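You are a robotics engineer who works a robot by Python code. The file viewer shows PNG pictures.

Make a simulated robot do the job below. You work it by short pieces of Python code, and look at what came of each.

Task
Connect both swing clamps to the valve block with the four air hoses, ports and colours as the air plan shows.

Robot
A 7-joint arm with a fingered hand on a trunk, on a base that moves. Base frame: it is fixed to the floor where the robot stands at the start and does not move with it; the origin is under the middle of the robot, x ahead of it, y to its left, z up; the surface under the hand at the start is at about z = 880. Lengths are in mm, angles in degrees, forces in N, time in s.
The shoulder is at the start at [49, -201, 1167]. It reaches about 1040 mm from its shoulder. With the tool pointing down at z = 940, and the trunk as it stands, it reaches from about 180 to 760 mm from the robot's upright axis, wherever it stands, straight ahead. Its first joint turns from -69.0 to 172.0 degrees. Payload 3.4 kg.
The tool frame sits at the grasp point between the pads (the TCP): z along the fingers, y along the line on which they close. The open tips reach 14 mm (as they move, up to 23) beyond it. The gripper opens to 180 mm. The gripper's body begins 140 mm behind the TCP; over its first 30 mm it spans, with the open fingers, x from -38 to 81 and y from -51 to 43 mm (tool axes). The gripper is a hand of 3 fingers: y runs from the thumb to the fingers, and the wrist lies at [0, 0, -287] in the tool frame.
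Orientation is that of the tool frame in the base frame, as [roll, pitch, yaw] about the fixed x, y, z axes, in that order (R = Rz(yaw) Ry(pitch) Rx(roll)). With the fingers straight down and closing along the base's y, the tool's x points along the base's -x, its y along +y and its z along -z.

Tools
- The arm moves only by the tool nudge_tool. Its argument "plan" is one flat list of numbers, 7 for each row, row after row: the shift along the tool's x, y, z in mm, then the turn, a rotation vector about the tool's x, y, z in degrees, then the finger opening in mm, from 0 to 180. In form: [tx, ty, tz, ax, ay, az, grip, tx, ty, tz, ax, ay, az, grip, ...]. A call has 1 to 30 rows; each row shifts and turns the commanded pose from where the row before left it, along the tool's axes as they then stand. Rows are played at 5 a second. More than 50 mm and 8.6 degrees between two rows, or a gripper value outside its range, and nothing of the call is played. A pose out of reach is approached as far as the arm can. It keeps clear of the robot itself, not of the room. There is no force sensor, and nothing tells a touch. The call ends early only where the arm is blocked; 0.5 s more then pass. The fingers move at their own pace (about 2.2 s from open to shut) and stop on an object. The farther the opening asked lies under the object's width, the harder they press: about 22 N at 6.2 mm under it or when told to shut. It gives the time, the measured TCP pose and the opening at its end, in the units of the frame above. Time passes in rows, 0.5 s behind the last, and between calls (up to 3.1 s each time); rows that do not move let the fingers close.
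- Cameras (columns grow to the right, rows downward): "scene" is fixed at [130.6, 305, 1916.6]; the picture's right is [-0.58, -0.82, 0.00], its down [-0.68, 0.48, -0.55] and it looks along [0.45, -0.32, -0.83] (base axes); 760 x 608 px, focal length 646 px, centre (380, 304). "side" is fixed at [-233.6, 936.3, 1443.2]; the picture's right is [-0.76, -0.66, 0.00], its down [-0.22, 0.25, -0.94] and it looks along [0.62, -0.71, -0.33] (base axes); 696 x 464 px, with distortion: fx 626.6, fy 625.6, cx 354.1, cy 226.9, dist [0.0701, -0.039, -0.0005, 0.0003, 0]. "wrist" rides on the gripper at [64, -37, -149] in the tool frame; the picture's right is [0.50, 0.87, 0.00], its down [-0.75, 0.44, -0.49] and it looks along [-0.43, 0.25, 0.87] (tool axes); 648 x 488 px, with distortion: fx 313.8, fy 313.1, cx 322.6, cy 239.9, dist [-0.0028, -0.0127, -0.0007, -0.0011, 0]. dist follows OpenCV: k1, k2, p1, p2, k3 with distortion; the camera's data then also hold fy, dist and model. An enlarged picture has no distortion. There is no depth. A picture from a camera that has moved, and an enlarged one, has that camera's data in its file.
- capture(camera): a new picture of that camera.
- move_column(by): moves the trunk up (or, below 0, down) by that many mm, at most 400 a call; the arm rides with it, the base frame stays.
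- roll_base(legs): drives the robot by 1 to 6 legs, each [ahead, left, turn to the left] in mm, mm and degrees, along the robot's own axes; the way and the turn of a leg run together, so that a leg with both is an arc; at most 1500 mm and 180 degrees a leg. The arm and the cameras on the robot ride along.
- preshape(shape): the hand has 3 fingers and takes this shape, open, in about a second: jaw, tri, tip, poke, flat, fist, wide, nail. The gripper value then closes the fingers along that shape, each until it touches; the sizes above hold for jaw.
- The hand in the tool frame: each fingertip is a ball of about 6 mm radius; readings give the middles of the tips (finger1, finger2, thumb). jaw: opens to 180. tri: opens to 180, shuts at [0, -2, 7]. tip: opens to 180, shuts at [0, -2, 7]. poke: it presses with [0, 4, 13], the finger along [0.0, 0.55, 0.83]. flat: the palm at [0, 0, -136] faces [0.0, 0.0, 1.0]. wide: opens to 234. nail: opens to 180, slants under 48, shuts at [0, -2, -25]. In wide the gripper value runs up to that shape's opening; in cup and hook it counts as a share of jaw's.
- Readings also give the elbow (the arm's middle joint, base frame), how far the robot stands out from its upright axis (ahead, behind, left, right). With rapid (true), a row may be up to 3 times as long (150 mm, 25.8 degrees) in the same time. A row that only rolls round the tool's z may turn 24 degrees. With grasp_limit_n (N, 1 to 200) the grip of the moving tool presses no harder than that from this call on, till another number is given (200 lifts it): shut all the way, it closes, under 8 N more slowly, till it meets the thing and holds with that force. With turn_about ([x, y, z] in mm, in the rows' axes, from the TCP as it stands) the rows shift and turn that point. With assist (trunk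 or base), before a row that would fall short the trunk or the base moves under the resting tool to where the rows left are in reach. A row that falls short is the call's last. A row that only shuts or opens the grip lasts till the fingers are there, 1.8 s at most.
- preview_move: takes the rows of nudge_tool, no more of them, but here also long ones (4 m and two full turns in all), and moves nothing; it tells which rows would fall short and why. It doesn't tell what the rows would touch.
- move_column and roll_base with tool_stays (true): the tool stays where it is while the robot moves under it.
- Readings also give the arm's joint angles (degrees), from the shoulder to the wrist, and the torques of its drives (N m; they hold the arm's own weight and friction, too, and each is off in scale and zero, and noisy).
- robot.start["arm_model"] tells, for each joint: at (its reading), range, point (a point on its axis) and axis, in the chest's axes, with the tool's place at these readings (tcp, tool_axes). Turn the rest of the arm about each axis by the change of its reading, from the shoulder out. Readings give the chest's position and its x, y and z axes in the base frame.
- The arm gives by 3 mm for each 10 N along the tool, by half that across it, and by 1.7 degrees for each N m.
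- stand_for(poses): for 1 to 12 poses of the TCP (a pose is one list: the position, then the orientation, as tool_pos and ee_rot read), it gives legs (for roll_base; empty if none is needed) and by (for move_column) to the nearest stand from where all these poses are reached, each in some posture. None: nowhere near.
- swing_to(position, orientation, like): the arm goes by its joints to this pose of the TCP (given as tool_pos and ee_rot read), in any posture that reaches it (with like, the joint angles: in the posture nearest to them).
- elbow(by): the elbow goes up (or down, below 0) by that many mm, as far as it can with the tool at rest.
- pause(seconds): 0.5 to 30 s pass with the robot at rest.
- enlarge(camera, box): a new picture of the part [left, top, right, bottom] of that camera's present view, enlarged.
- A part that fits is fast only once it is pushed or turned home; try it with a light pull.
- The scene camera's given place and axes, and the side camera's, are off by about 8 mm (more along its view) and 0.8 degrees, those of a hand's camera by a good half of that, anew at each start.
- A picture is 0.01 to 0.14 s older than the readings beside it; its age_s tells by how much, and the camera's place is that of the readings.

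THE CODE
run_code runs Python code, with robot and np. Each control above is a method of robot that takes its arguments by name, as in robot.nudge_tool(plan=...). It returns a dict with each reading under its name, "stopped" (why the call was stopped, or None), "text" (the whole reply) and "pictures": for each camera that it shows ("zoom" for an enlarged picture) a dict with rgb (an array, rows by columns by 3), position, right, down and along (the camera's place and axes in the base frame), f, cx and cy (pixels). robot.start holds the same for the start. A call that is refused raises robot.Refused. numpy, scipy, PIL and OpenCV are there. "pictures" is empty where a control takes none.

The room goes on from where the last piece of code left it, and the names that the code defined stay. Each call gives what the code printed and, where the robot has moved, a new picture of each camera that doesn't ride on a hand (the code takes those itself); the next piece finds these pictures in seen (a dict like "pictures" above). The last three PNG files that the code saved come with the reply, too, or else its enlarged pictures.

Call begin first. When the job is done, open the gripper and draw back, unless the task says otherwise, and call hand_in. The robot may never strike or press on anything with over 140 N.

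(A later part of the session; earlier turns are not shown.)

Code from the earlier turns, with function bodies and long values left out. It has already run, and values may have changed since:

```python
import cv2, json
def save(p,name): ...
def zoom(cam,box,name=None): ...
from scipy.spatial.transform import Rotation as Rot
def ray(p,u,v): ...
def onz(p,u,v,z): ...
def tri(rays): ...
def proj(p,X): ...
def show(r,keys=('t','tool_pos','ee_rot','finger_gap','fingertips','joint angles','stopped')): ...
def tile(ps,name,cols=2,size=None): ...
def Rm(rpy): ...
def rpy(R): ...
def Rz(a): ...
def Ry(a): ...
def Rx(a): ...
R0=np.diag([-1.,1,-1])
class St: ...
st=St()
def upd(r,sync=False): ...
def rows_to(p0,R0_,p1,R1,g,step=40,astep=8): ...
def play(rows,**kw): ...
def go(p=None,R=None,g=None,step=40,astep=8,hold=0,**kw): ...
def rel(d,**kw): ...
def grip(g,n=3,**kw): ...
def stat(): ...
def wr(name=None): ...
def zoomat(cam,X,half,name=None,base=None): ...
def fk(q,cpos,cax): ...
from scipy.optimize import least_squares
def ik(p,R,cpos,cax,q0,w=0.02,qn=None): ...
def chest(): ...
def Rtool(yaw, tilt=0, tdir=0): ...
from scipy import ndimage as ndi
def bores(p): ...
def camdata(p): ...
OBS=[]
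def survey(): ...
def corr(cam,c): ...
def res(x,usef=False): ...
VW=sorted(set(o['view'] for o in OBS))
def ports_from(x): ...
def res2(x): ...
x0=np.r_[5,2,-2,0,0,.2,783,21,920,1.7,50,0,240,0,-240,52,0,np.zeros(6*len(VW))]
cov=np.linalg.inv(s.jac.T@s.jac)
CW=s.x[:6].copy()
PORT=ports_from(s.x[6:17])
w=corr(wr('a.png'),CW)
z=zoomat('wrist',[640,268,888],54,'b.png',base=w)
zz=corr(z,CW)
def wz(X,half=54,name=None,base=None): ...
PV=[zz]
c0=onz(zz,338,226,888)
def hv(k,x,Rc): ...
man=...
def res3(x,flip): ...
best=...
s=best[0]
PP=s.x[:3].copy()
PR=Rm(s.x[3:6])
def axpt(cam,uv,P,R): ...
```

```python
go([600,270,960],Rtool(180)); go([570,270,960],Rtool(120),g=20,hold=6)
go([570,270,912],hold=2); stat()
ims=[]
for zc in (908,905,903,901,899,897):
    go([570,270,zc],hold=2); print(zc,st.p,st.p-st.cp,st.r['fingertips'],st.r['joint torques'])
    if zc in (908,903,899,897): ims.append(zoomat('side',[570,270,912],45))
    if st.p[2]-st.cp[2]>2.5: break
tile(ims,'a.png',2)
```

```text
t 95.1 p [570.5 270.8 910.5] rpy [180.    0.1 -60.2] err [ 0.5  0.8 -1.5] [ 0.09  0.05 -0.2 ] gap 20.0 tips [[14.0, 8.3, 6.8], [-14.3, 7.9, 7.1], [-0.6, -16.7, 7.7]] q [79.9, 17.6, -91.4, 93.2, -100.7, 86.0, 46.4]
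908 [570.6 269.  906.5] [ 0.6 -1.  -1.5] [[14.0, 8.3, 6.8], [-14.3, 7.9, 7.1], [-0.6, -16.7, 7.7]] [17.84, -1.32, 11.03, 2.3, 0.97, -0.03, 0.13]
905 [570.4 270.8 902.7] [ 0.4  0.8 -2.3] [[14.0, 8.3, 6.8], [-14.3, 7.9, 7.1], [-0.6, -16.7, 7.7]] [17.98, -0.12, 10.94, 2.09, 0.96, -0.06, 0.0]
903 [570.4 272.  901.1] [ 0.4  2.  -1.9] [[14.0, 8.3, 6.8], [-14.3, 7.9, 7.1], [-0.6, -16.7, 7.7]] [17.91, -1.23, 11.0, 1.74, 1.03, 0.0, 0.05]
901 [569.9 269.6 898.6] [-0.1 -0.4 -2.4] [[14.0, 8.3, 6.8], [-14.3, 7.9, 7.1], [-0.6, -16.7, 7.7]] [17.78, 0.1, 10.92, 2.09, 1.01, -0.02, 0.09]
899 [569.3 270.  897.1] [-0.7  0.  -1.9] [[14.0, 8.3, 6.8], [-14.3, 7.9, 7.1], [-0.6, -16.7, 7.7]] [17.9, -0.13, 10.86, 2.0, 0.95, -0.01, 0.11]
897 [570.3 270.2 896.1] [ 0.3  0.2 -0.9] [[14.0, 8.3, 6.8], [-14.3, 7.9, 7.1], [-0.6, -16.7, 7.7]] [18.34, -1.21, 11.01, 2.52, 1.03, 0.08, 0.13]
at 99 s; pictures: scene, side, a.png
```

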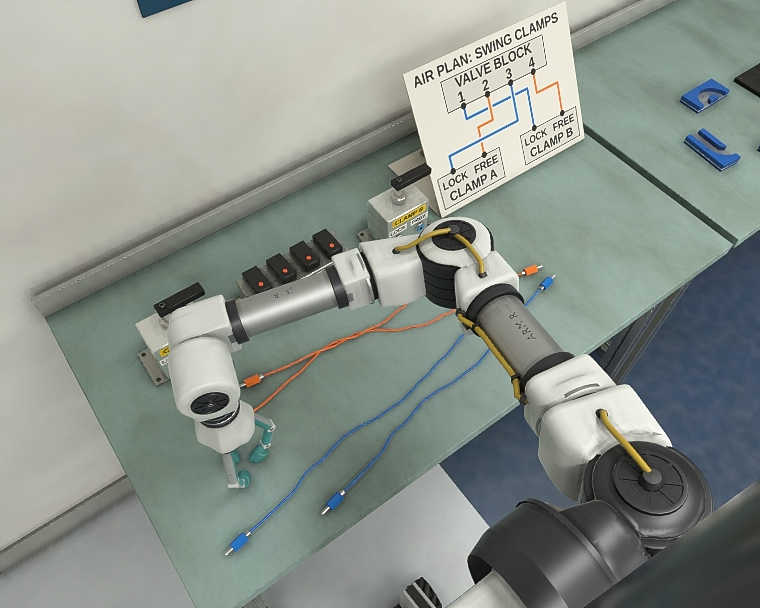

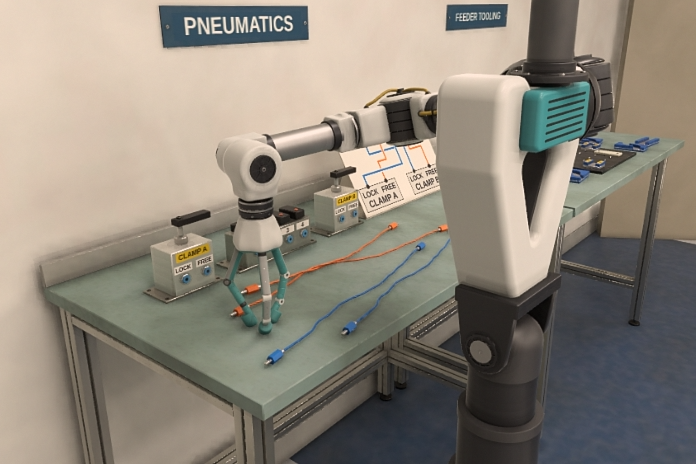

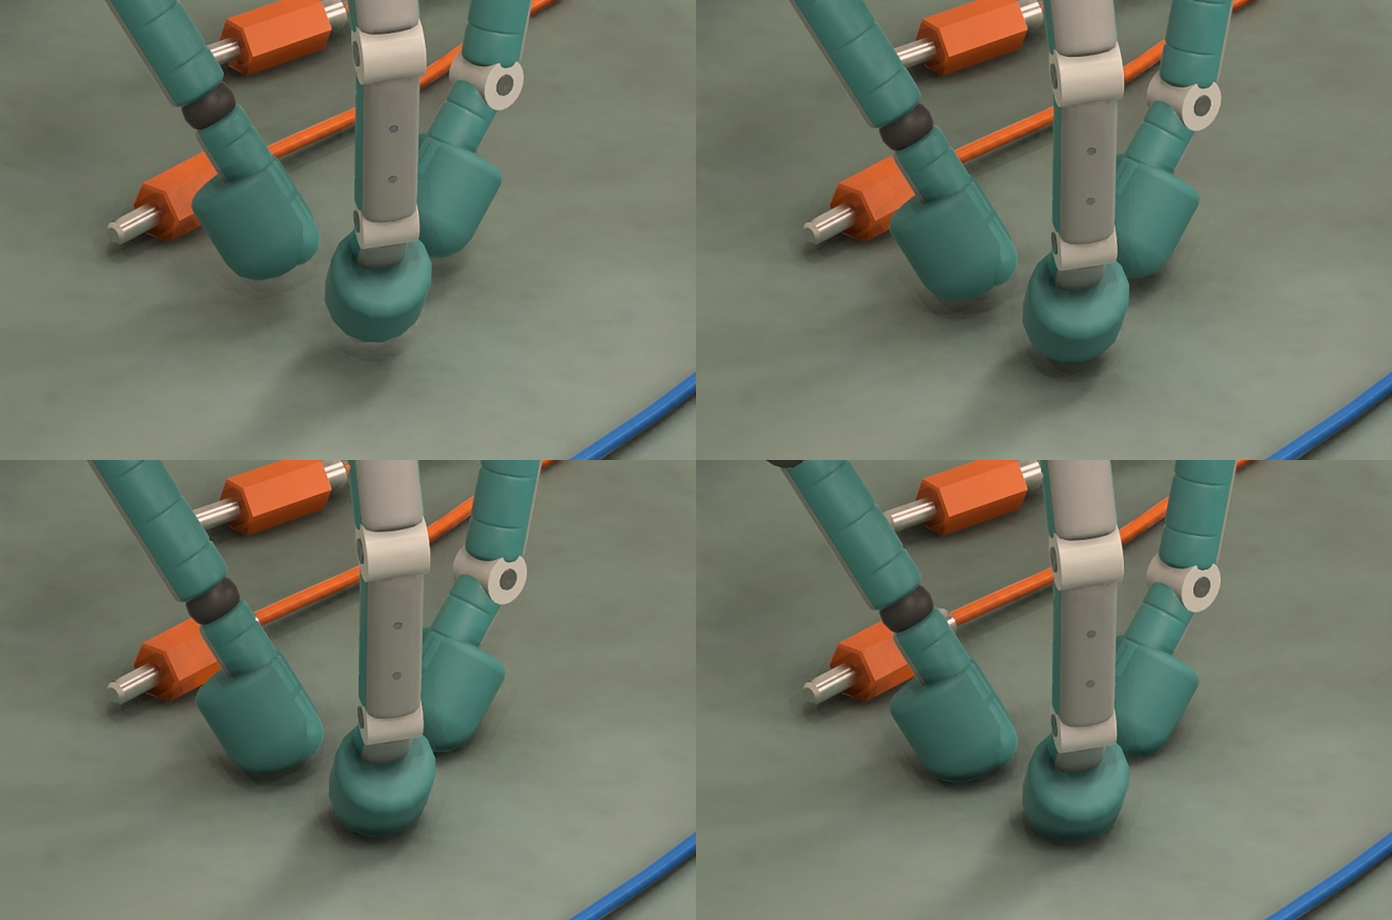

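```python
ims=[]
for zc in (896,895,894,893,892,891):
    go([570,270,zc],hold=3); print(zc,st.p,st.p-st.cp,st.r['fingertips'],st.r['joint torques'])
    ims.append(zoomat('side',[570,270,912],45))
    if st.p[2]-st.cp[2]>1.5: break
tile(ims[-4:],'a.png',2)
go([570,270,930],hold=1)
```

```text
896 [571.1 270.  894.3] [ 1.1  0.  -1.7] [[14.0, 8.3, 6.8], [-14.3, 7.9, 7.1], [-0.6, -16.7, 7.7]] [17.96, -0.05, 10.87, 1.87, 0.99, 0.04, 0.09]
895 [570.7 270.1 893.9] [ 0.7  0.1 -1.1] [[14.0, 8.3, 6.8], [-14.2, 9.2, 6.9], [-0.6, -16.7, 7.7]] [17.28, -0.84, 10.13, 2.59, 1.09, -0.01, 0.11]
894 [570.3 271.8 893.8] [ 0.3  1.8 -0.2] [[14.0, 8.3, 6.8], [-14.0, 7.4, 6.1], [0.4, -17.0, 7.0]] [16.58, 0.73, 9.35, 1.32, 0.53, 0.08, 0.01]
893 [570.7 271.8 893.8] [0.7 1.8 0.8] [[14.0, 8.3, 6.8], [-14.0, 7.4, 6.1], [0.3, -16.3, 7.1]] [16.13, -0.98, 8.13, 0.94, 0.65, 0.03, 0.03]
892 [570.4 271.3 893.9] [0.4 1.3 1.9] [[13.8, 6.7, 7.2], [-14.0, 7.4, 6.1], [-0.1, -17.0, 7.0]] [15.06, -0.54, 7.16, 0.83, 0.39, 0.1, 0.06]
at 106 s; pictures: scene, side, a.png
```

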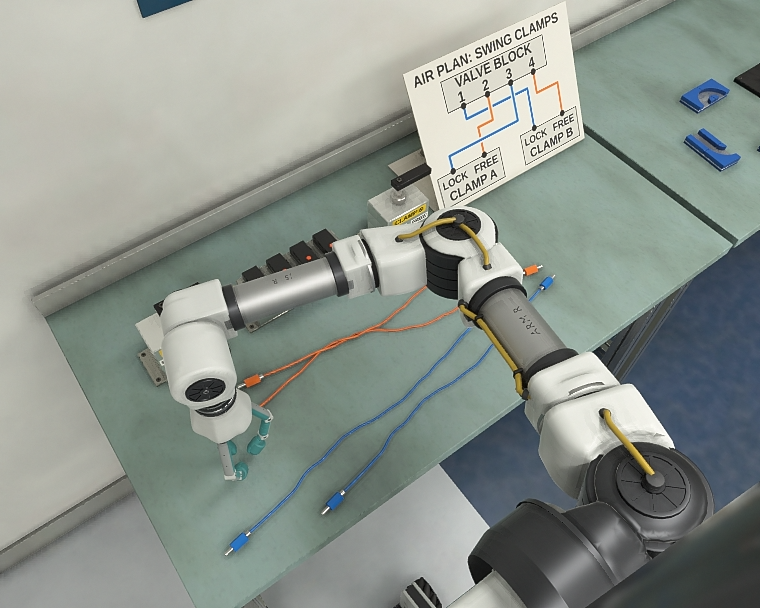

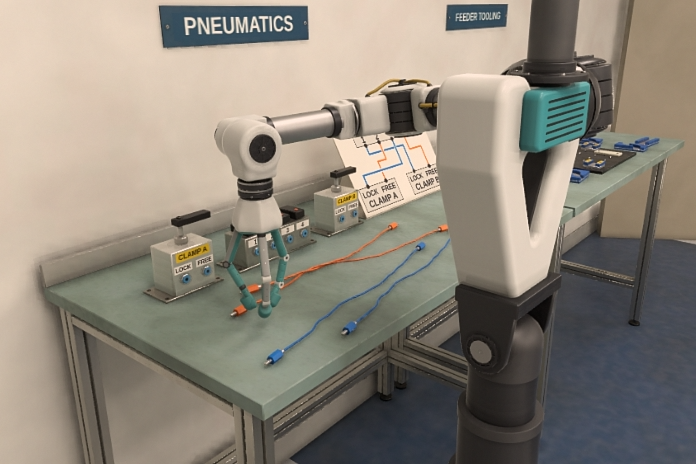

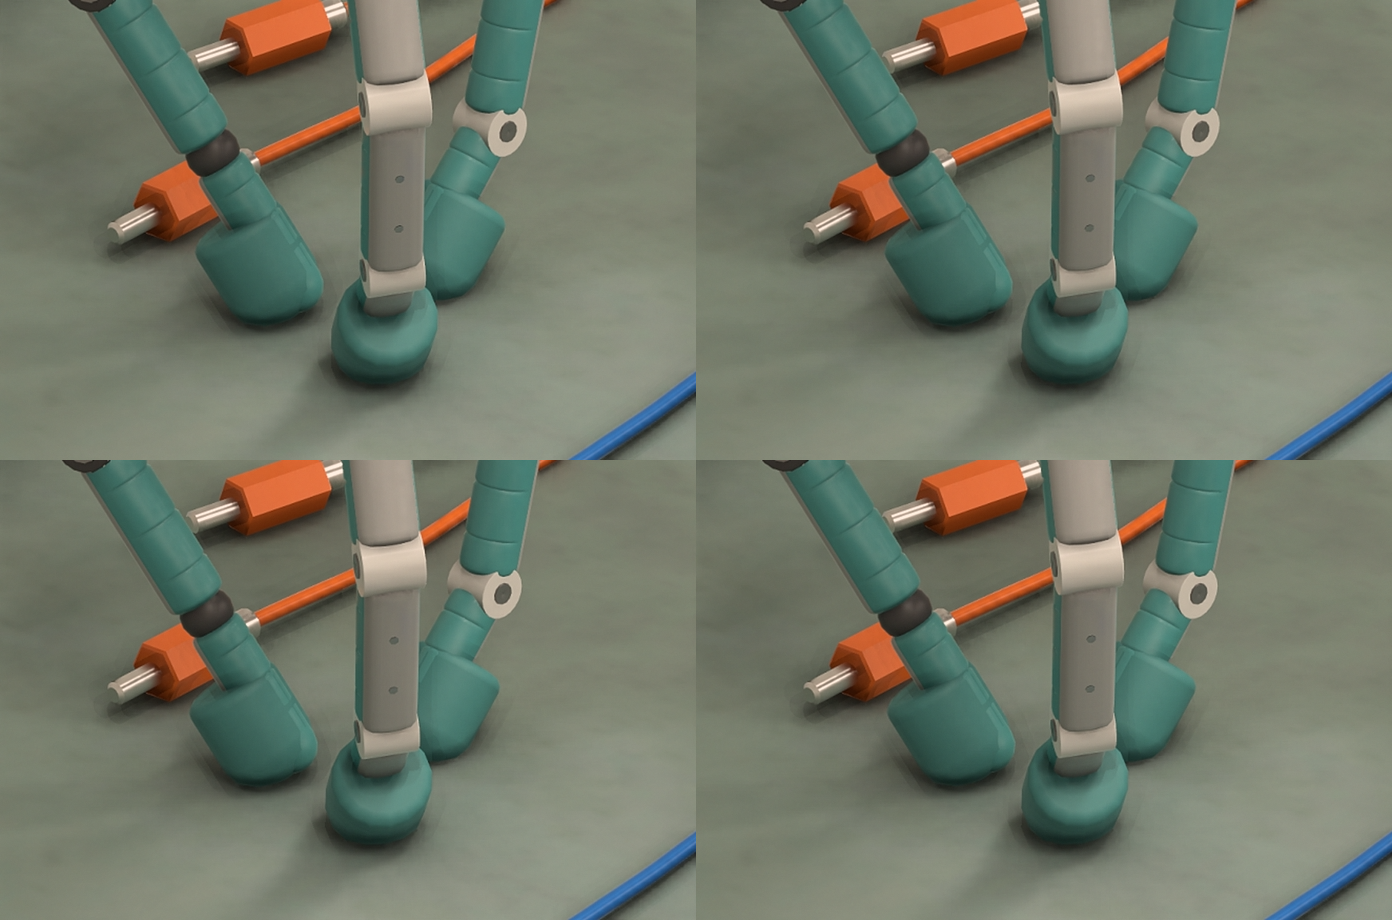

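```python
TH=40
def Rg(psi,th=None): return Rz(psi)@Ry(-(TH if th is None else th))@Rz(-30)@R0
c,cax=chest(); print(c)
for nm,P,psi in [('AL',[760,287,925],2),('2',[770,46,925],2),('BF',[775,-244,925],2),('o2',[642,264,892],96),('o1',[695,190,892],85),('o3',[710,-312,892],-80),('o4',[597,-380,892],-105),('b1',[465,340,892],100),('b2',[435,185,892],100),('b3',[565,-235,892],-80),('b4',[555,-385,892],-75)]:
    for q0 in ([80,40,-80,90,80,-70,-30.],):
        q,e=ik(np.array(P,float),Rg(psi),c,cax,np.array(q0),qn=[70,50,-70,80,70,-50,0])
        print(nm,q.round(0),round(e,1),fk(q,c,cax)[2][3].round(0))
```

```text
[ 130.9  205.7 1300.8]
AL [ 71.  18. -99. 105.  27. -82.  35.] 0.0 [ 501.  -77. 1170.]
2 [ 32.  36. -48. 117.  17. -82.  -8.] 0.0 [ 333. -199. 1034.]
BF [ 45.  75. -65. 107.  45. -42. -15.] 0.0 [ 247. -355. 1220.]
o2 [ 62.  39. -79. 106.  90. -56. -98.] 0.0 [ 433. -206. 1154.]
o1 [ 60.  45. -74. 104.  90. -54. -96.] 0.0 [ 407. -239. 1159.]
o3 [ 69.  57. -93.  96.  42. -93.  68.] 0.0 [ 366. -296. 1211.]
o4 [  69.   66.  -94.  100.   53. -100.   84.] 0.0 [ 321. -329. 1230.]
b1 [ 102.   22. -146.  120.   -7.   -2.   18.] 0.0 [ 511. -116. 1348.]
b2 [ 105.   51. -147.  141.   68.  -16.  -74.] 0.0 [ 402. -279. 1339.]
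b3 [  33.   61.  -61.  125.   28. -115.   74.] 0.0 [ 276. -312. 1130.]
b4 [ 34.  82. -68. 120.  30. -87.  66.] 0.0 [ 205. -367. 1240.]
at 106 s; pictures: none, as the robot has not moved
```

```python
go([560,200,1080]); go([600,100,1250],Rz(30)@Ry(-50)@Rz(60)@R0,hold=1); stat(); print(st.r['elbow'])
P=np.array([640,130,1250.]); R=Rg(40,55)
q,e=ik(P,R,*chest(),np.array([80,40,-80,90,80,-50,-30.]),qn=[80,40,-80,80,70,-50,0]); print(q,e)
q0=np.array(st.r['joint angles'])
for t in np.linspace(0,1,9): 
    p_,R_,pts=fk(q0+(q-q0)*t,*chest()); print(p_.round(0),pts[5].round(0))
```

```text
t 109.9 p [ 599.4  104.2 1249.5] rpy [-134.3   22.5  -80.5] err [-0.6  4.2 -0.5] [-0.05  0.18 -0.06] gap 19.9 tips [[14.3, 8.0, 7.2], [-14.7, 8.2, 7.7], [0.7, -15.4, 7.0]] q [93.6, 65.2, -60.9, 133.4, -99.3, 73.8, 71.4]
[333.7, -333.1, 1327.2]
[  46.12   18.72  -10.26  144.     57.05 -115.    -36.96] 10.717211420271873
[ 597.  109. 1249.] [ 407.    0. 1435.]
[ 484.  257. 1327.] [ 390.   15. 1449.]
[ 384.  305. 1469.] [ 381.   18. 1465.]
[ 368.  264. 1617.] [ 382.   13. 1477.]
[ 447.  182. 1702.] [ 393.    4. 1483.]
[ 575.  119. 1681.] [ 411.   -7. 1481.]
[ 678.  101. 1565.] [ 434.  -16. 1469.]
[ 703.  117. 1404.] [ 456.  -22. 1448.]
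[ 648.  130. 1252.] [ 473.  -23. 1420.]
at 110 s; pictures: scene, side
```

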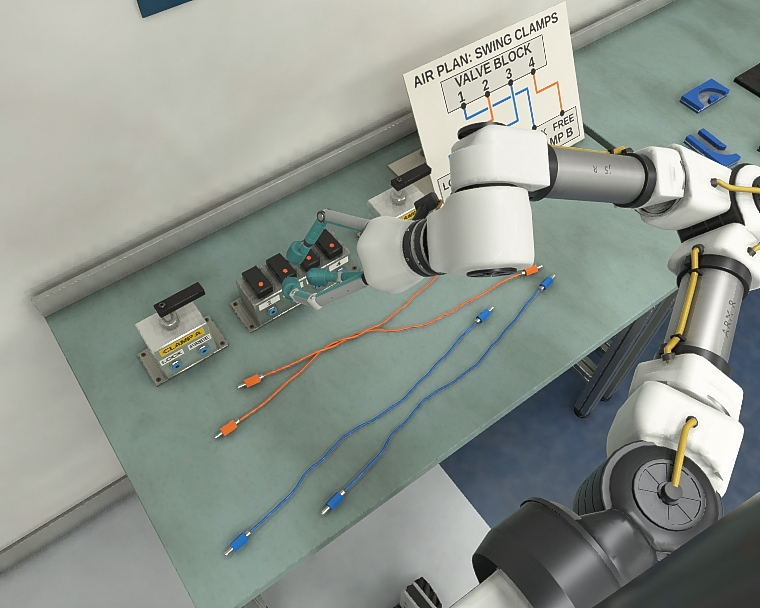

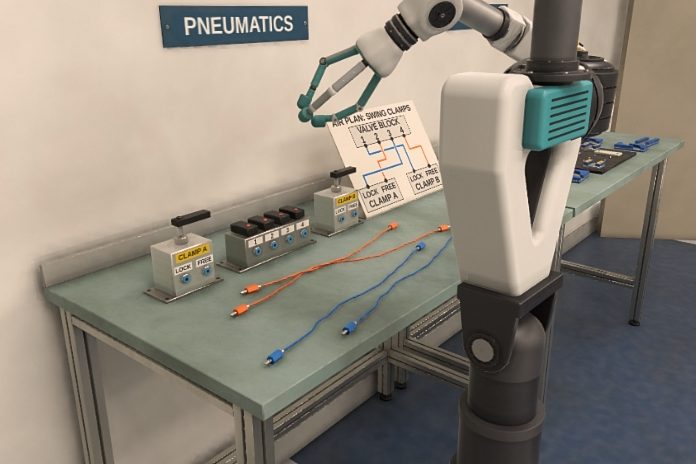

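```python
P=np.array([620,240,1200.]); R=Rg(85,55)
q,e=ik(P,R,*chest(),np.array([80,40,-80,100,80,-50,-100.]),qn=[80,45,-75,90,80,-50,-60]); print(q,e)
q0=np.array(st.r['joint angles'])
for t in np.linspace(0,1,9): 
    p_,R_,pts=fk(q0+(q-q0)*t,*chest()); print(p_.round(0),pts[5].round(0))
try:
    r=upd(robot.swing_to(position=list(P),orientation=list(rpy(R)),like=[float(x) for x in q]),True); stat(); print(r['elbow'])
except robot.Refused as ex: print(ex)
```

```text
[ 114.5    54.09 -102.81  123.59  129.1   -36.75  -89.75] 0.001180600690681468
[ 597.  109. 1249.] [ 407.    0. 1435.]
[ 482.  206. 1270.] [ 406.    2. 1458.]
[ 406.  261. 1362.] [ 422.    0. 1481.]
[ 412.  281. 1475.] [ 455.   -2. 1497.]
[ 498.  280. 1546.] [ 497.   -3. 1499.]
[ 615.  271. 1532.] [ 540.   -2. 1482.]
[ 698.  259. 1436.] [ 575.   -0. 1450.]
[ 702.  248. 1303.] [ 596.    2. 1408.]
[ 620.  240. 1200.] [ 600.    6. 1365.]
t 116.0 p [ 618.1  239.6 1199.4] rpy [ 144.2   45.2 -140.7] err [0. 0. 0.] [0. 0. 0.] gap 19.9 tips [[14.3, 8.0, 7.2], [-14.7, 8.2, 7.7], [0.7, -15.4, 7.0]] q [121.3, 51.3, -125.8, 111.1, -24.8, 34.5, 53.9]
[381.6, -277.8, 1410.3]
at 116 s; pictures: scene, side
```

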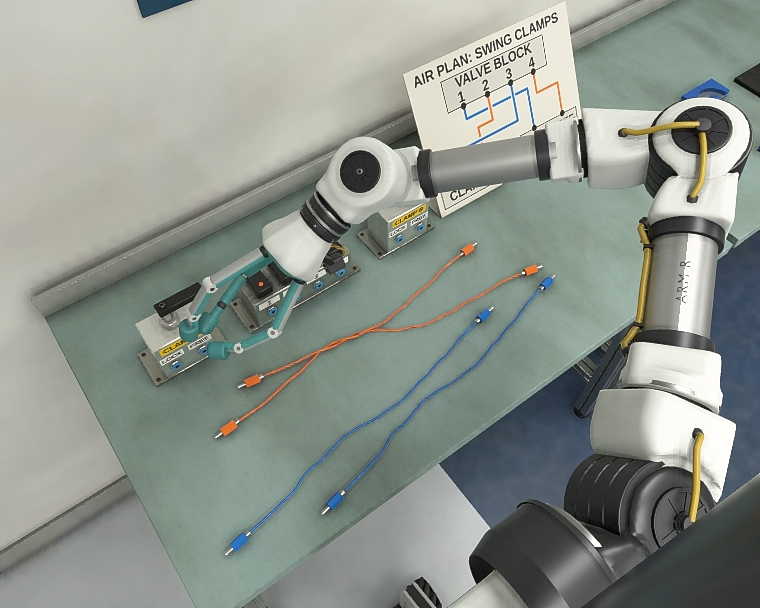

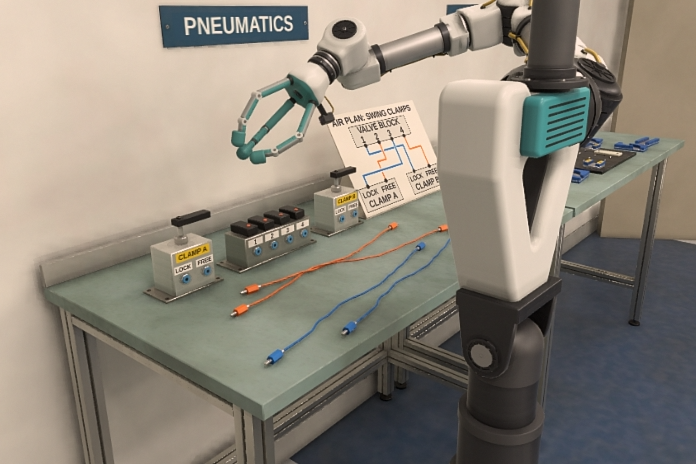

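```python
def jpath(qs,n_each=10):
    q0=np.array(st.r['joint angles']);C=chest();p0,R0_,_=fk(q0,*C)
    dp=st.cp-p0; dR=R0_.T@st.cR
    out=[]
    for q1 in qs:
        for t in np.linspace(0,1,n_each+1)[1:]:
            p_,R_,pts=fk(q0+(np.array(q1)-q0)*t,*C); out.append((p_+dp,R_@dR))
        q0=np.array(q1,float)
    return out
def path_rows(path,step=45,astep=8):
    rows=[];p,R=st.cp,st.cR
    for p1,R1 in path:
        rows+=rows_to(p,R,p1,R1,st.g,step,astep);p,R=p1,R1
    return rows
q0=np.array(st.r['joint angles'])
q1=q0.copy();q1[4]=10;q1[5]=20;q1[6]=19
q2=q1.copy();q2[5]=-25
q3=q2.copy();q3[4]=80;q3[5]=-45;q3[6]=-55
path=jpath([q1,q2,q3],8)
for p_,R_ in path[::2]: print(p_.round(0),R_[:,2])
```

```text
[ 626.  245. 1214.] [ 0.09  0.84 -0.53]
[ 646.  253. 1243.] [ 0.13  0.88 -0.45]
[ 670.  255. 1267.] [ 0.19  0.91 -0.37]
[ 696.  252. 1287.] [ 0.25  0.92 -0.31]
[ 735.  239. 1294.] [ 0.37  0.88 -0.29]
[ 785.  212. 1295.] [ 0.55  0.79 -0.29]
[ 828.  176. 1299.] [ 0.7   0.66 -0.27]
[ 864.  133. 1307.] [ 0.82  0.52 -0.25]
[ 888.   88. 1294.] [ 0.88  0.38 -0.29]
[ 896.   48. 1248.] [ 0.85  0.29 -0.44]
[ 883.   17. 1191.] [ 0.77  0.23 -0.6 ]
[ 849.    0. 1132.] [ 0.62  0.21 -0.76]
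at 116 s; pictures: none, as the robot has not moved
```

```python
rel([-50,0,0],hold=1); stat()
q0=np.array(st.r['joint angles']); q1=q0.copy(); d=10-q0[4]; q1[4]+=d; q1[6]-=d; q1[5]=20
play(path_rows(jpath([q1],8))); stat()
q2=np.array(st.r['joint angles']); q2[5]=-25
path=jpath([q2],8); print(path[-1][0])
if path[-1][0][0]<900: play(path_rows(path)); stat()
```

```text
t 117.1 p [ 568.9  237.5 1199.5] rpy [ 144.3   45.1 -140.7] err [ 0.8 -2.1  0.1] [-0.12  0.03 -0.07] gap 19.9 tips [[14.3, 8.0, 7.2], [-14.7, 8.2, 7.7], [0.7, -15.4, 7.0]] q [125.2, 55.0, -128.0, 119.7, -29.2, 31.4, 59.1]
t 119.3 p [ 646.   256.3 1300.6] rpy [ 126.5   61.7 -159.2] err [1.59 0.42 0.79] [-0.28  0.05  0.4 ] gap 19.9 tips [[14.3, 8.0, 7.2], [-14.7, 8.2, 7.7], [0.7, -15.4, 7.0]] q [110.5, 56.9, -109.6, 113.9, -16.8, 24.5, 43.8]
[ 828.46  139.54 1401.95]
t 122.1 p [ 831.   140.7 1403.4] rpy [ 75.   71.3 108. ] err [2.55 1.17 1.45] [ 0.03 -0.22  0.4 ] gap 19.9 tips [[14.3, 8.0, 7.2], [-14.7, 8.2, 7.7], [0.7, -15.4, 7.0]] q [110.0, 56.7, -109.3, 113.4, -18.7, -25.0, 45.3]
at 122 s; pictures: scene, side
```

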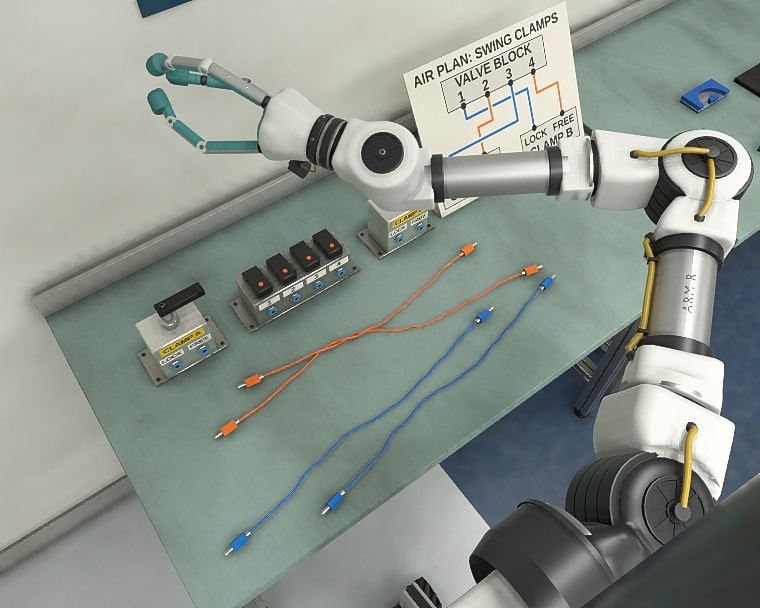

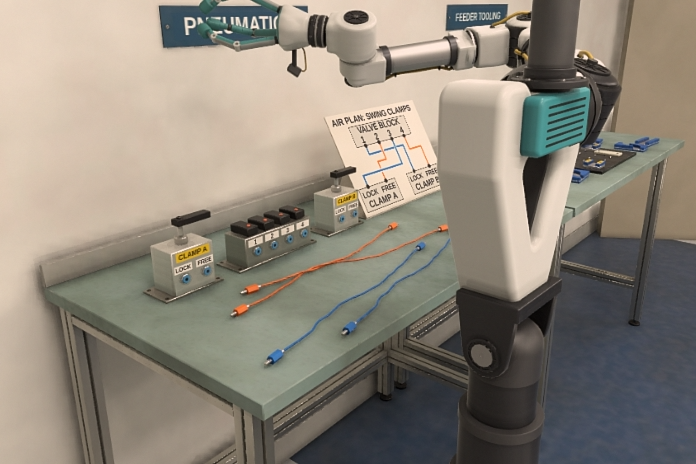

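```python
q,e=ik(np.array([680,100,1130.]),Rg(40),*chest(),np.array([80,40,-80,100,60,-60,-30.]),qn=[80,45,-75,90,70,-50,-20]); print(q,e)
path=jpath([q],14)
for p_,R_ in path[::2]: print(p_.round(0),R_[:,2])
if max(p_[0] for p_,_ in path)<900 and min(p_[2] for p_,_ in path)>1100:
    play(path_rows(path)); stat()
    go([642,240,1000],Rg(95.6),g=40,hold=2); stat(); print(st.r['elbow'])
    w=corr(wr('a.png'),CW)
```

```text
[ 53.22  51.52 -39.77 136.52  65.95 -84.62 -30.4 ] 0.004637365173413791
[ 832.  137. 1405.] [0.87 0.49 0.08]
[ 839.  125. 1394.] [0.91 0.41 0.04]
[ 840.  111. 1361.] [ 0.93  0.36 -0.07]
[ 831.  101. 1313.] [ 0.92  0.32 -0.23]
[ 807.   96. 1257.] [ 0.86  0.33 -0.4 ]
[ 767.   94. 1200.] [ 0.74  0.35 -0.57]
[ 712.   94. 1148.] [ 0.59  0.39 -0.71]
t 125.8 p [ 681.9   92.9 1127.5] rpy [ 157.5   33.8 -176.9] err [2.42 0.23 1.7 ] [ 0.   -0.06  0.46] gap 19.9 tips [[14.3, 8.0, 7.2], [-14.7, 8.2, 7.7], [0.7, -15.4, 7.0]] q [124.5, 61.8, -123.1, 136.8, 71.6, -44.8, -16.6]
t 128.4 p [ 644.6  240.6 1000.3] rpy [ 157.2   33.6 -121.2] err [2.6 0.6 0.3] [-0.18  0.15  0.23] gap 39.4 tips [[22.4, 12.6, 7.4], [-22.9, 13.6, 6.7], [-0.1, -26.3, 7.3]] q [101.7, 40.7, -110.0, 111.9, 118.5, -41.4, -100.7]
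[455.2, -219.4, 1339.0]
at 128 s; pictures: scene, side, a.png
```

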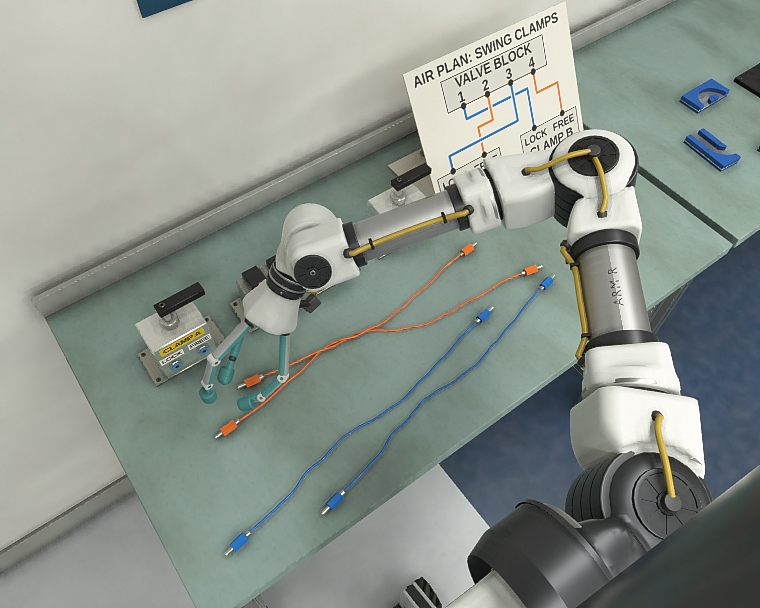

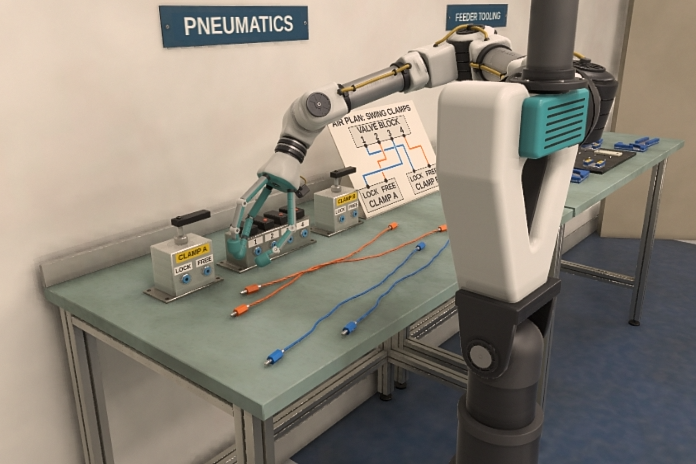

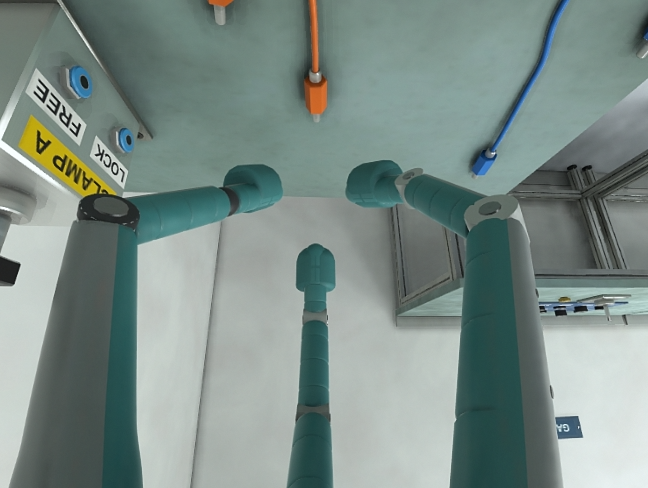

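```python
DIM=dict(Rc=7.77,hl=12.37,ch=0.75,Rc2=6.9,rs=2.87,xs=25.8,xs2=26.5,rs2=2.2,rf=4.2,xf=-19.5,xf2=-20.2,rf2=3.5)
def projN(p,X):
    d=np.asarray(X,float)-p['position'];z=d@p['along']
    return np.stack([p['f']*(d@p['right'])/z+p['cx'],p['f']*(d@p['down'])/z+p['cy']],-1)
def inside(Q,D,m=0.12):
    x=Q[...,0];rr=np.hypot(Q[...,1],Q[...,2])
    h=np.max([np.abs(Q[...,1]*np.cos(a)+Q[...,2]*np.sin(a)) for a in np.radians([30,90,150])],0)/0.8660
    lim=np.interp(np.abs(x),[0,D['hl'],D['hl']+D['ch']],[D['Rc'],D['Rc'],D['Rc2']])
    a=(np.abs(x)<D['hl']+D['ch']-m)&(h<lim-m)
    b=(x>0)&(x<D['xs2']-m)&(rr<np.interp(x,[D['xs'],D['xs2']],[D['rs'],D['rs2']])-m)
    c=(x<0)&(x>D['xf2']+m)&(rr<np.interp(x,[D['xf2'],D['xf']],[D['rf2'],D['rf']])-m)
    d=(x<0)&(x>-45)&(rr<2.0+np.clip(-20-x,0,30)*0.25)
    return a|b|c|d
def samples(C,D):
    # C: camera in plug frame -> points, tangents, kind
    P=[];T=[];K=[]
    ex=np.array([1.,0,0])
    for k in range(6):
        for x in np.linspace(-1,1,14)*(D['hl']-1): P.append(hv(k,x,D['Rc']));T.append(ex);K.append(0)
        for sg in (-1,1):
            for xx,RR,kd in ((D['hl'],D['Rc'],1),(D['hl']+D['ch'],D['Rc2'],2)):
                a,b=hv(k,sg*xx,RR),hv(k+1,sg*xx,RR)
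                for t in (.2,.35,.5,.65,.8): P.append(a+(b-a)*t);T.append((b-a)/np.linalg.norm(b-a));K.append(kd)
    rho=np.hypot(C[1],C[2]);ph=np.arctan2(C[2],C[1])
    for r_,xa,xb,n in ((D['rs'],D['hl']+1.5,D['xs']-.5,12),(D['rf'],-D['hl']-1.3,D['xf']+.5,7)):
        for sg in (-1,1):
            a=ph+sg*np.arccos(min(1,r_/rho))
            for x in np.linspace(xa,xb,n): P.append([x,r_*np.cos(a),r_*np.sin(a)]);T.append(ex);K.append(3)
    h=D['hl']+D['ch']
    for x,r_,kd in ((D['xs'],D['rs'],4),(D['xs2'],D['rs2'],5),(D['xf'],D['rf'],4),(D['xf2'],D['rf2'],5),(-h,D['rf'],6),(h,D['rs'],6)):
        for a in np.linspace(0,2*np.pi,28,endpoint=False): P.append([x,r_*np.cos(a),r_*np.sin(a)]);T.append([0,-np.sin(a),np.cos(a)]);K.append(kd)
    return np.array(P,float),np.array(T,float),np.array(K)
def visible(P,C,D):
    d=C-P;d/=np.linalg.norm(d,axis=1)[:,None]
    ts=np.r_[np.arange(.3,4,.3),np.arange(4,60,.8)]
    return ~inside(P[:,None]+d[:,None]*ts[None,:,None],D).any(1)
def tealmask(rgb):
    im=cv2.GaussianBlur(rgb,(0,0),1.2).astype(float);r_,g_,b_=im[...,0],im[...,1],im[...,2]
    m=(r_<0.66*g_)&(b_<1.15*g_)&(b_>0.75*g_)&(g_>25)
    return ndi.binary_opening(m,iterations=2)
def prep(p):
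    if 'sm' not in p:
        p['sm']=cv2.GaussianBlur(np.sqrt(p['rgb'].astype(np.float32))*16,(0,0),1.0); p['occ']=ndi.binary_dilation(tealmask(p['rgb']),iterations=4)
    return p
def match(p,t,R,D,rng):
    prep(p);C=R.T@(p['position']-t);P,T,K=samples(C,D);v=visible(P,C,D)
    uv=projN(p,t+P@R.T);tv=projN(p,t+(P+T*.1)@R.T)-uv;tv/=np.linalg.norm(tv,axis=1)[:,None]+1e-9;n=np.c_[-tv[:,1],tv[:,0]]
    H,W_=p['occ'].shape;v&=(uv[:,0]>rng+2)&(uv[:,0]<W_-rng-2)&(uv[:,1]>rng+2)&(uv[:,1]<H-rng-2)
    ss=np.arange(-rng-1,rng+1.01,.5);pr=0
    for o in (-1.5,0,1.5):
        G=(uv[:,None]+n[:,None]*ss[None,:,None]+o*tv[:,None]).astype(np.float32)
        pr=pr+cv2.remap(p['sm'],G[...,0],G[...,1],cv2.INTER_LINEAR)/3
    g=np.linalg.norm(pr[:,2:]-pr[:,:-2],axis=2);s2=ss[1:-1]
    gw=g*np.exp(-.5*(s2/(rng*.7))**2);i=np.clip(gw.argmax(1),1,len(s2)-2);ar=np.arange(len(i))
    a,b,c=g[ar,i-1],g[ar,i],g[ar,i+1];ok=(b>=a)&(b>=c)&(b>3)
    off=s2[i]+.5*np.clip(.5*(a-c)/(a-2*b+c-1e-9),-1,1)
    m=uv+n*off[:,None];mi=np.clip(np.round(m).astype(int),0,[W_-1,H-1]);ui=np.clip(np.round(uv).astype(int),0,[W_-1,H-1])
    v&=~p['occ'][mi[:,1],mi[:,0]]&~p['occ'][ui[:,1],ui[:,0]]
    wt=np.clip(b/15,0.2,1)*np.where(np.isin(K,(1,2,4,5)),.6,1)
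    return dict(v=v&ok,m=m,n=n,w=wt,vis=v,uv=uv)
def eres(p,t,R,D,M):
    C=R.T@(p['position']-t);P,_,_=samples(C,D);v=M['v']
    return ((projN(p,t+P[v]@R.T)-M['m'][v])*M['n'][v]).sum(1)*M['w'][v]
def overlay(p,t,R,D=None):
    D=D or DIM;im=p['rgb'].copy();C=R.T@(p['position']-t);P,T,K=samples(C,D);v=visible(P,C,D)
    for u in projN(p,t+P[v]@R.T): cv2.circle(im,(int(round(u[0])),int(round(u[1]))),1,(255,255,0),-1)
    return im
# tune dims
views=[dict(PV[i]) for i in (1,2,4,3)];dv=s.x[8:].reshape(-1,3).copy();dk=list(DIM);x=np.r_[PP,0,0,0,[DIM[k] for k in dk],dv.ravel()];x00=x.copy()
def unpack(x):
    return x[:3],PR@Rot.from_rotvec(np.radians(x[3:6])).as_matrix(),dict(zip(dk,x[6:6+len(dk)])),x[6+len(dk):].reshape(-1,3)
for rng in (5,4,3,2.5):
    t,R,D,dv=unpack(x);Ms=[match(v,t-d,R,D,rng) for v,d in zip(views,dv)]
    def f(x):
        t,R,D,dv=unpack(x)
        return np.r_[np.concatenate([eres(v,t-d,R,D,M) for v,d,M in zip(views,dv,Ms)]),dv.ravel()/1.6,(x-x00)[6:6+len(dk)]]
    so=least_squares(f,x,loss='soft_l1',f_scale=.4);x=so.x
    print(rng,len(so.fun),np.median(np.abs(so.fun)))
t,R,D,dv=unpack(x);print(t,rpy(R),{k:round(float(v),2) for k,v in D.items()},dv)
tile([overlay(v,t-d,R,D) for v,d in zip(views,dv)],'a.png',2)
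```

```text
5 652 0.16574288520946168
4 728 0.1148460151991457
3 681 0.08699103461170332
2.5 693 0.07810283469513729
[641.83 264.31 888.63] [ 0.05  0.06 95.87] {'Rc': 7.94, 'hl': 12.3, 'ch': 0.61, 'Rc2': 7.09, 'rs': 2.97, 'xs': 25.78, 'xs2': 26.62, 'rs2': 1.47, 'rf': 4.09, 'xf': -19.82, 'xf2': -19.83, 'rf2': 4.09} [[ 0.14 -0.37  0.16]
 [ 0.62  0.58  0.52]
 [-0.46  0.72 -1.02]
 [-0.22 -1.44 -0.02]]
at 128 s; pictures: a.png
```

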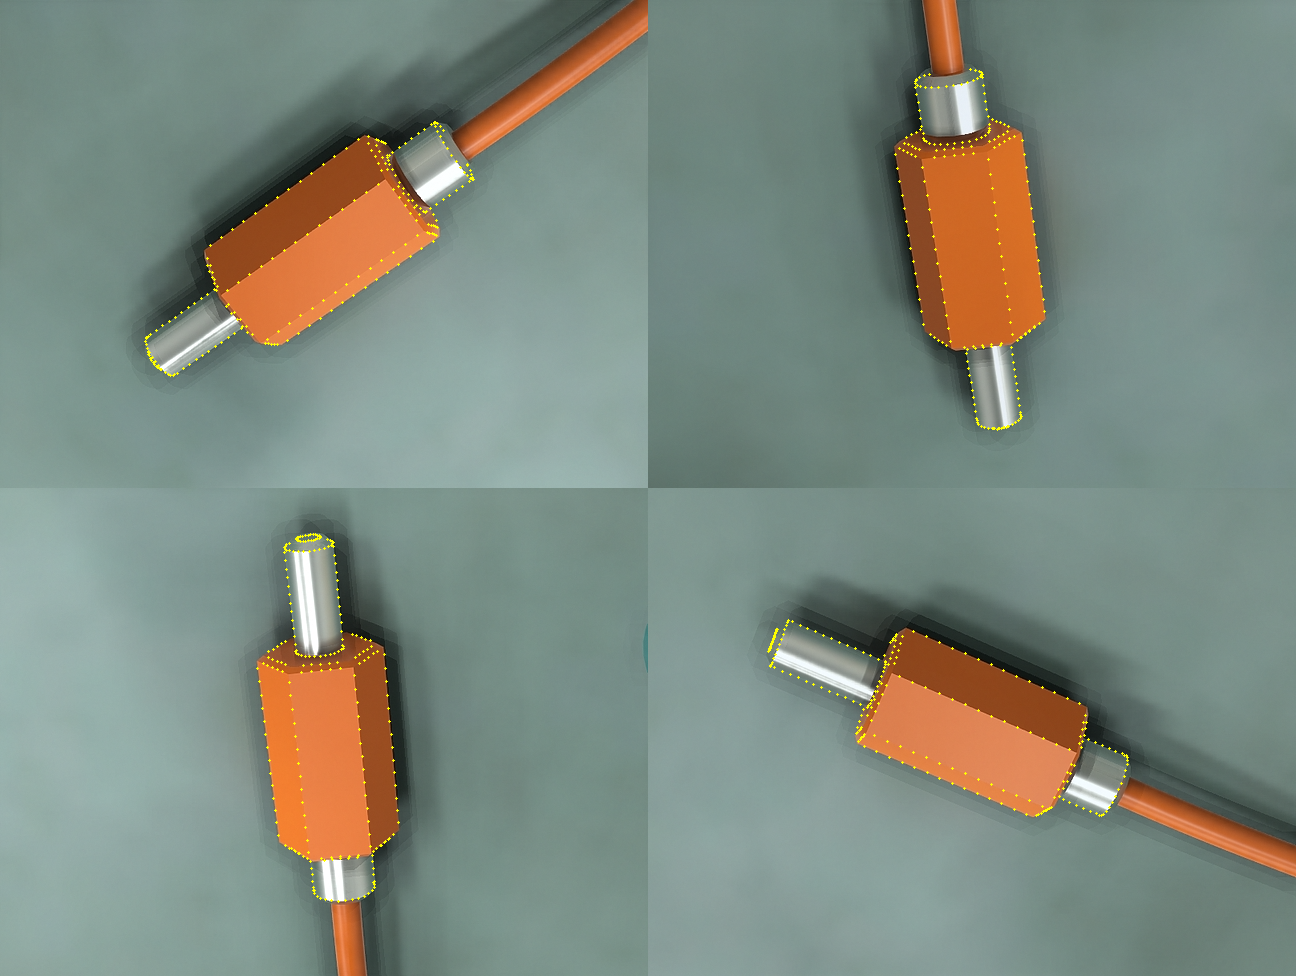

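```python
_samples0=samples
def samples(C,D):
    P,T,K=_samples0(C,D)
    m=(K==6)&(P[:,0]<0); P[m,0]=D['xb']
    return P,T,K
DIM=dict(Rc=8.0,hl=12.4,ch=0.6,Rc2=7.15,rs=3.0,xs=26.0,xs2=26.9,rs2=2.0,rf=4.2,xf=-19.0,xf2=-20.0,rf2=3.2,xb=-14.3)
dk=[k for k in DIM if k!='Rc'];x=np.r_[t-[0,0,1.5],0,0,0,[DIM[k] for k in dk],dv.ravel()];x00=x.copy();PR=R.copy()
def unpack(x):
    return x[:3],PR@Rot.from_rotvec(np.radians(x[3:6])).as_matrix(),dict(zip(dk,x[6:6+len(dk)]),Rc=8.0),x[6+len(dk):].reshape(-1,3)
for rng in (5,4,3,2.5):
    t,R,D,dv=unpack(x);Ms=[match(v,t-d,R,D,rng) for v,d in zip(views,dv)]
    def f(x):
        t,R,D,dv=unpack(x)
        return np.r_[np.concatenate([eres(v,t-d,R,D,M) for v,d,M in zip(views,dv,Ms)]),dv.ravel()/1.6,(x-x00)[6:6+len(dk)]*8]
    so=least_squares(f,x,loss='soft_l1',f_scale=.4);x=so.x
t,R,D,dv=unpack(x);print(t,rpy(R),{k:round(float(v),2) for k,v in D.items()},np.median(np.abs(so.fun)))
DIM=D;PP,PR=t,R
def fitplug(ps,t,R,rngs=(14,10,7,5,3.5,2.5),sig=(5,5,5,10,10,10),free=None):
    t0,R0_=t.copy(),R.copy();x=np.zeros(6);sig=np.array(sig,float)
    un=lambda x:(t0+R0_@x[:3],R0_@Rot.from_rotvec(np.radians(x[3:])).as_matrix())
    for rng in rngs:
        t,R=un(x);Ms=[match(p,t,R,DIM,rng if p.get('main',True) else min(rng,5)) for p in ps]
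        def f(x):
            t,R=un(x);return np.r_[np.concatenate([eres(p,t,R,DIM,M) for p,M in zip(ps,Ms)]),x/sig]
        so=least_squares(f,x,loss='cauchy',f_scale=max(.4,rng/6));x=so.x
    t,R=un(x)
    fitplug.info=dict(n=len(so.fun)-6,vis=int(sum(M['vis'].sum() for M in Ms)),med=float(np.median(np.abs(so.fun[:-6]))),inl=int((np.abs(so.fun[:-6])<.5).sum()),sd=np.sqrt(np.diag(np.linalg.inv(so.jac.T@so.jac)))*.4)
    return t,R
def pinch_tool(r=15.5): return np.array([0.433*r,-0.25*r,7.0])
def tcp_for(Pp,psi,th=None,r=15.5):
    R=Rg(psi,th); return np.array(Pp,float)-R@pinch_tool(r),R
psi=rpy(PR)[2]; ax=PR[:,0]
P,R=tcp_for(PP-7*ax+[0,0,22],psi); go(P,R,g=30,hold=3); stat()
z=wz(PP,54); t,R=fitplug([z],PP,PR,sig=(3,3,1,1,1,2)); print(t,rpy(R),fitplug.info)
save({'rgb':overlay(z,t,R)},'a.png'); zoomat('side',PP+[0,0,25],50,'b.png');
```

```text
[641.33 264.33 886.86] [ 0.07  0.15 95.87] {'hl': 12.55, 'ch': 0.66, 'Rc2': 6.96, 'rs': 3.0, 'xs': 26.15, 'xs2': 26.7, 'rs2': 1.95, 'rf': 4.15, 'xf': -19.01, 'xf2': -20.58, 'rf2': 3.12, 'xb': -14.14, 'Rc': 8.0} 0.11198607375845221
t 129.7 p [642.7 259.  919.6] rpy [ 157.2   33.6 -121.2] err [0.8  0.21 0.38] [-0.18  0.15 -0.04] gap 29.1 tips [[18.1, 10.1, 7.4], [-19.1, 10.1, 7.5], [0.1, -21.1, 6.7]] q [92.1, 36.3, -112.9, 107.7, 111.1, -34.5, -101.3]
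[640.76 262.77 888.47] [ 0.13  0.81 96.85] {'n': 45, 'vis': 208, 'med': 0.07044756028247148, 'inl': 44, 'sd': array([0.46, 0.04, 0.27, 0.34, 0.13, 0.13])}
at 130 s; pictures: scene, side, a.png, b.png
```

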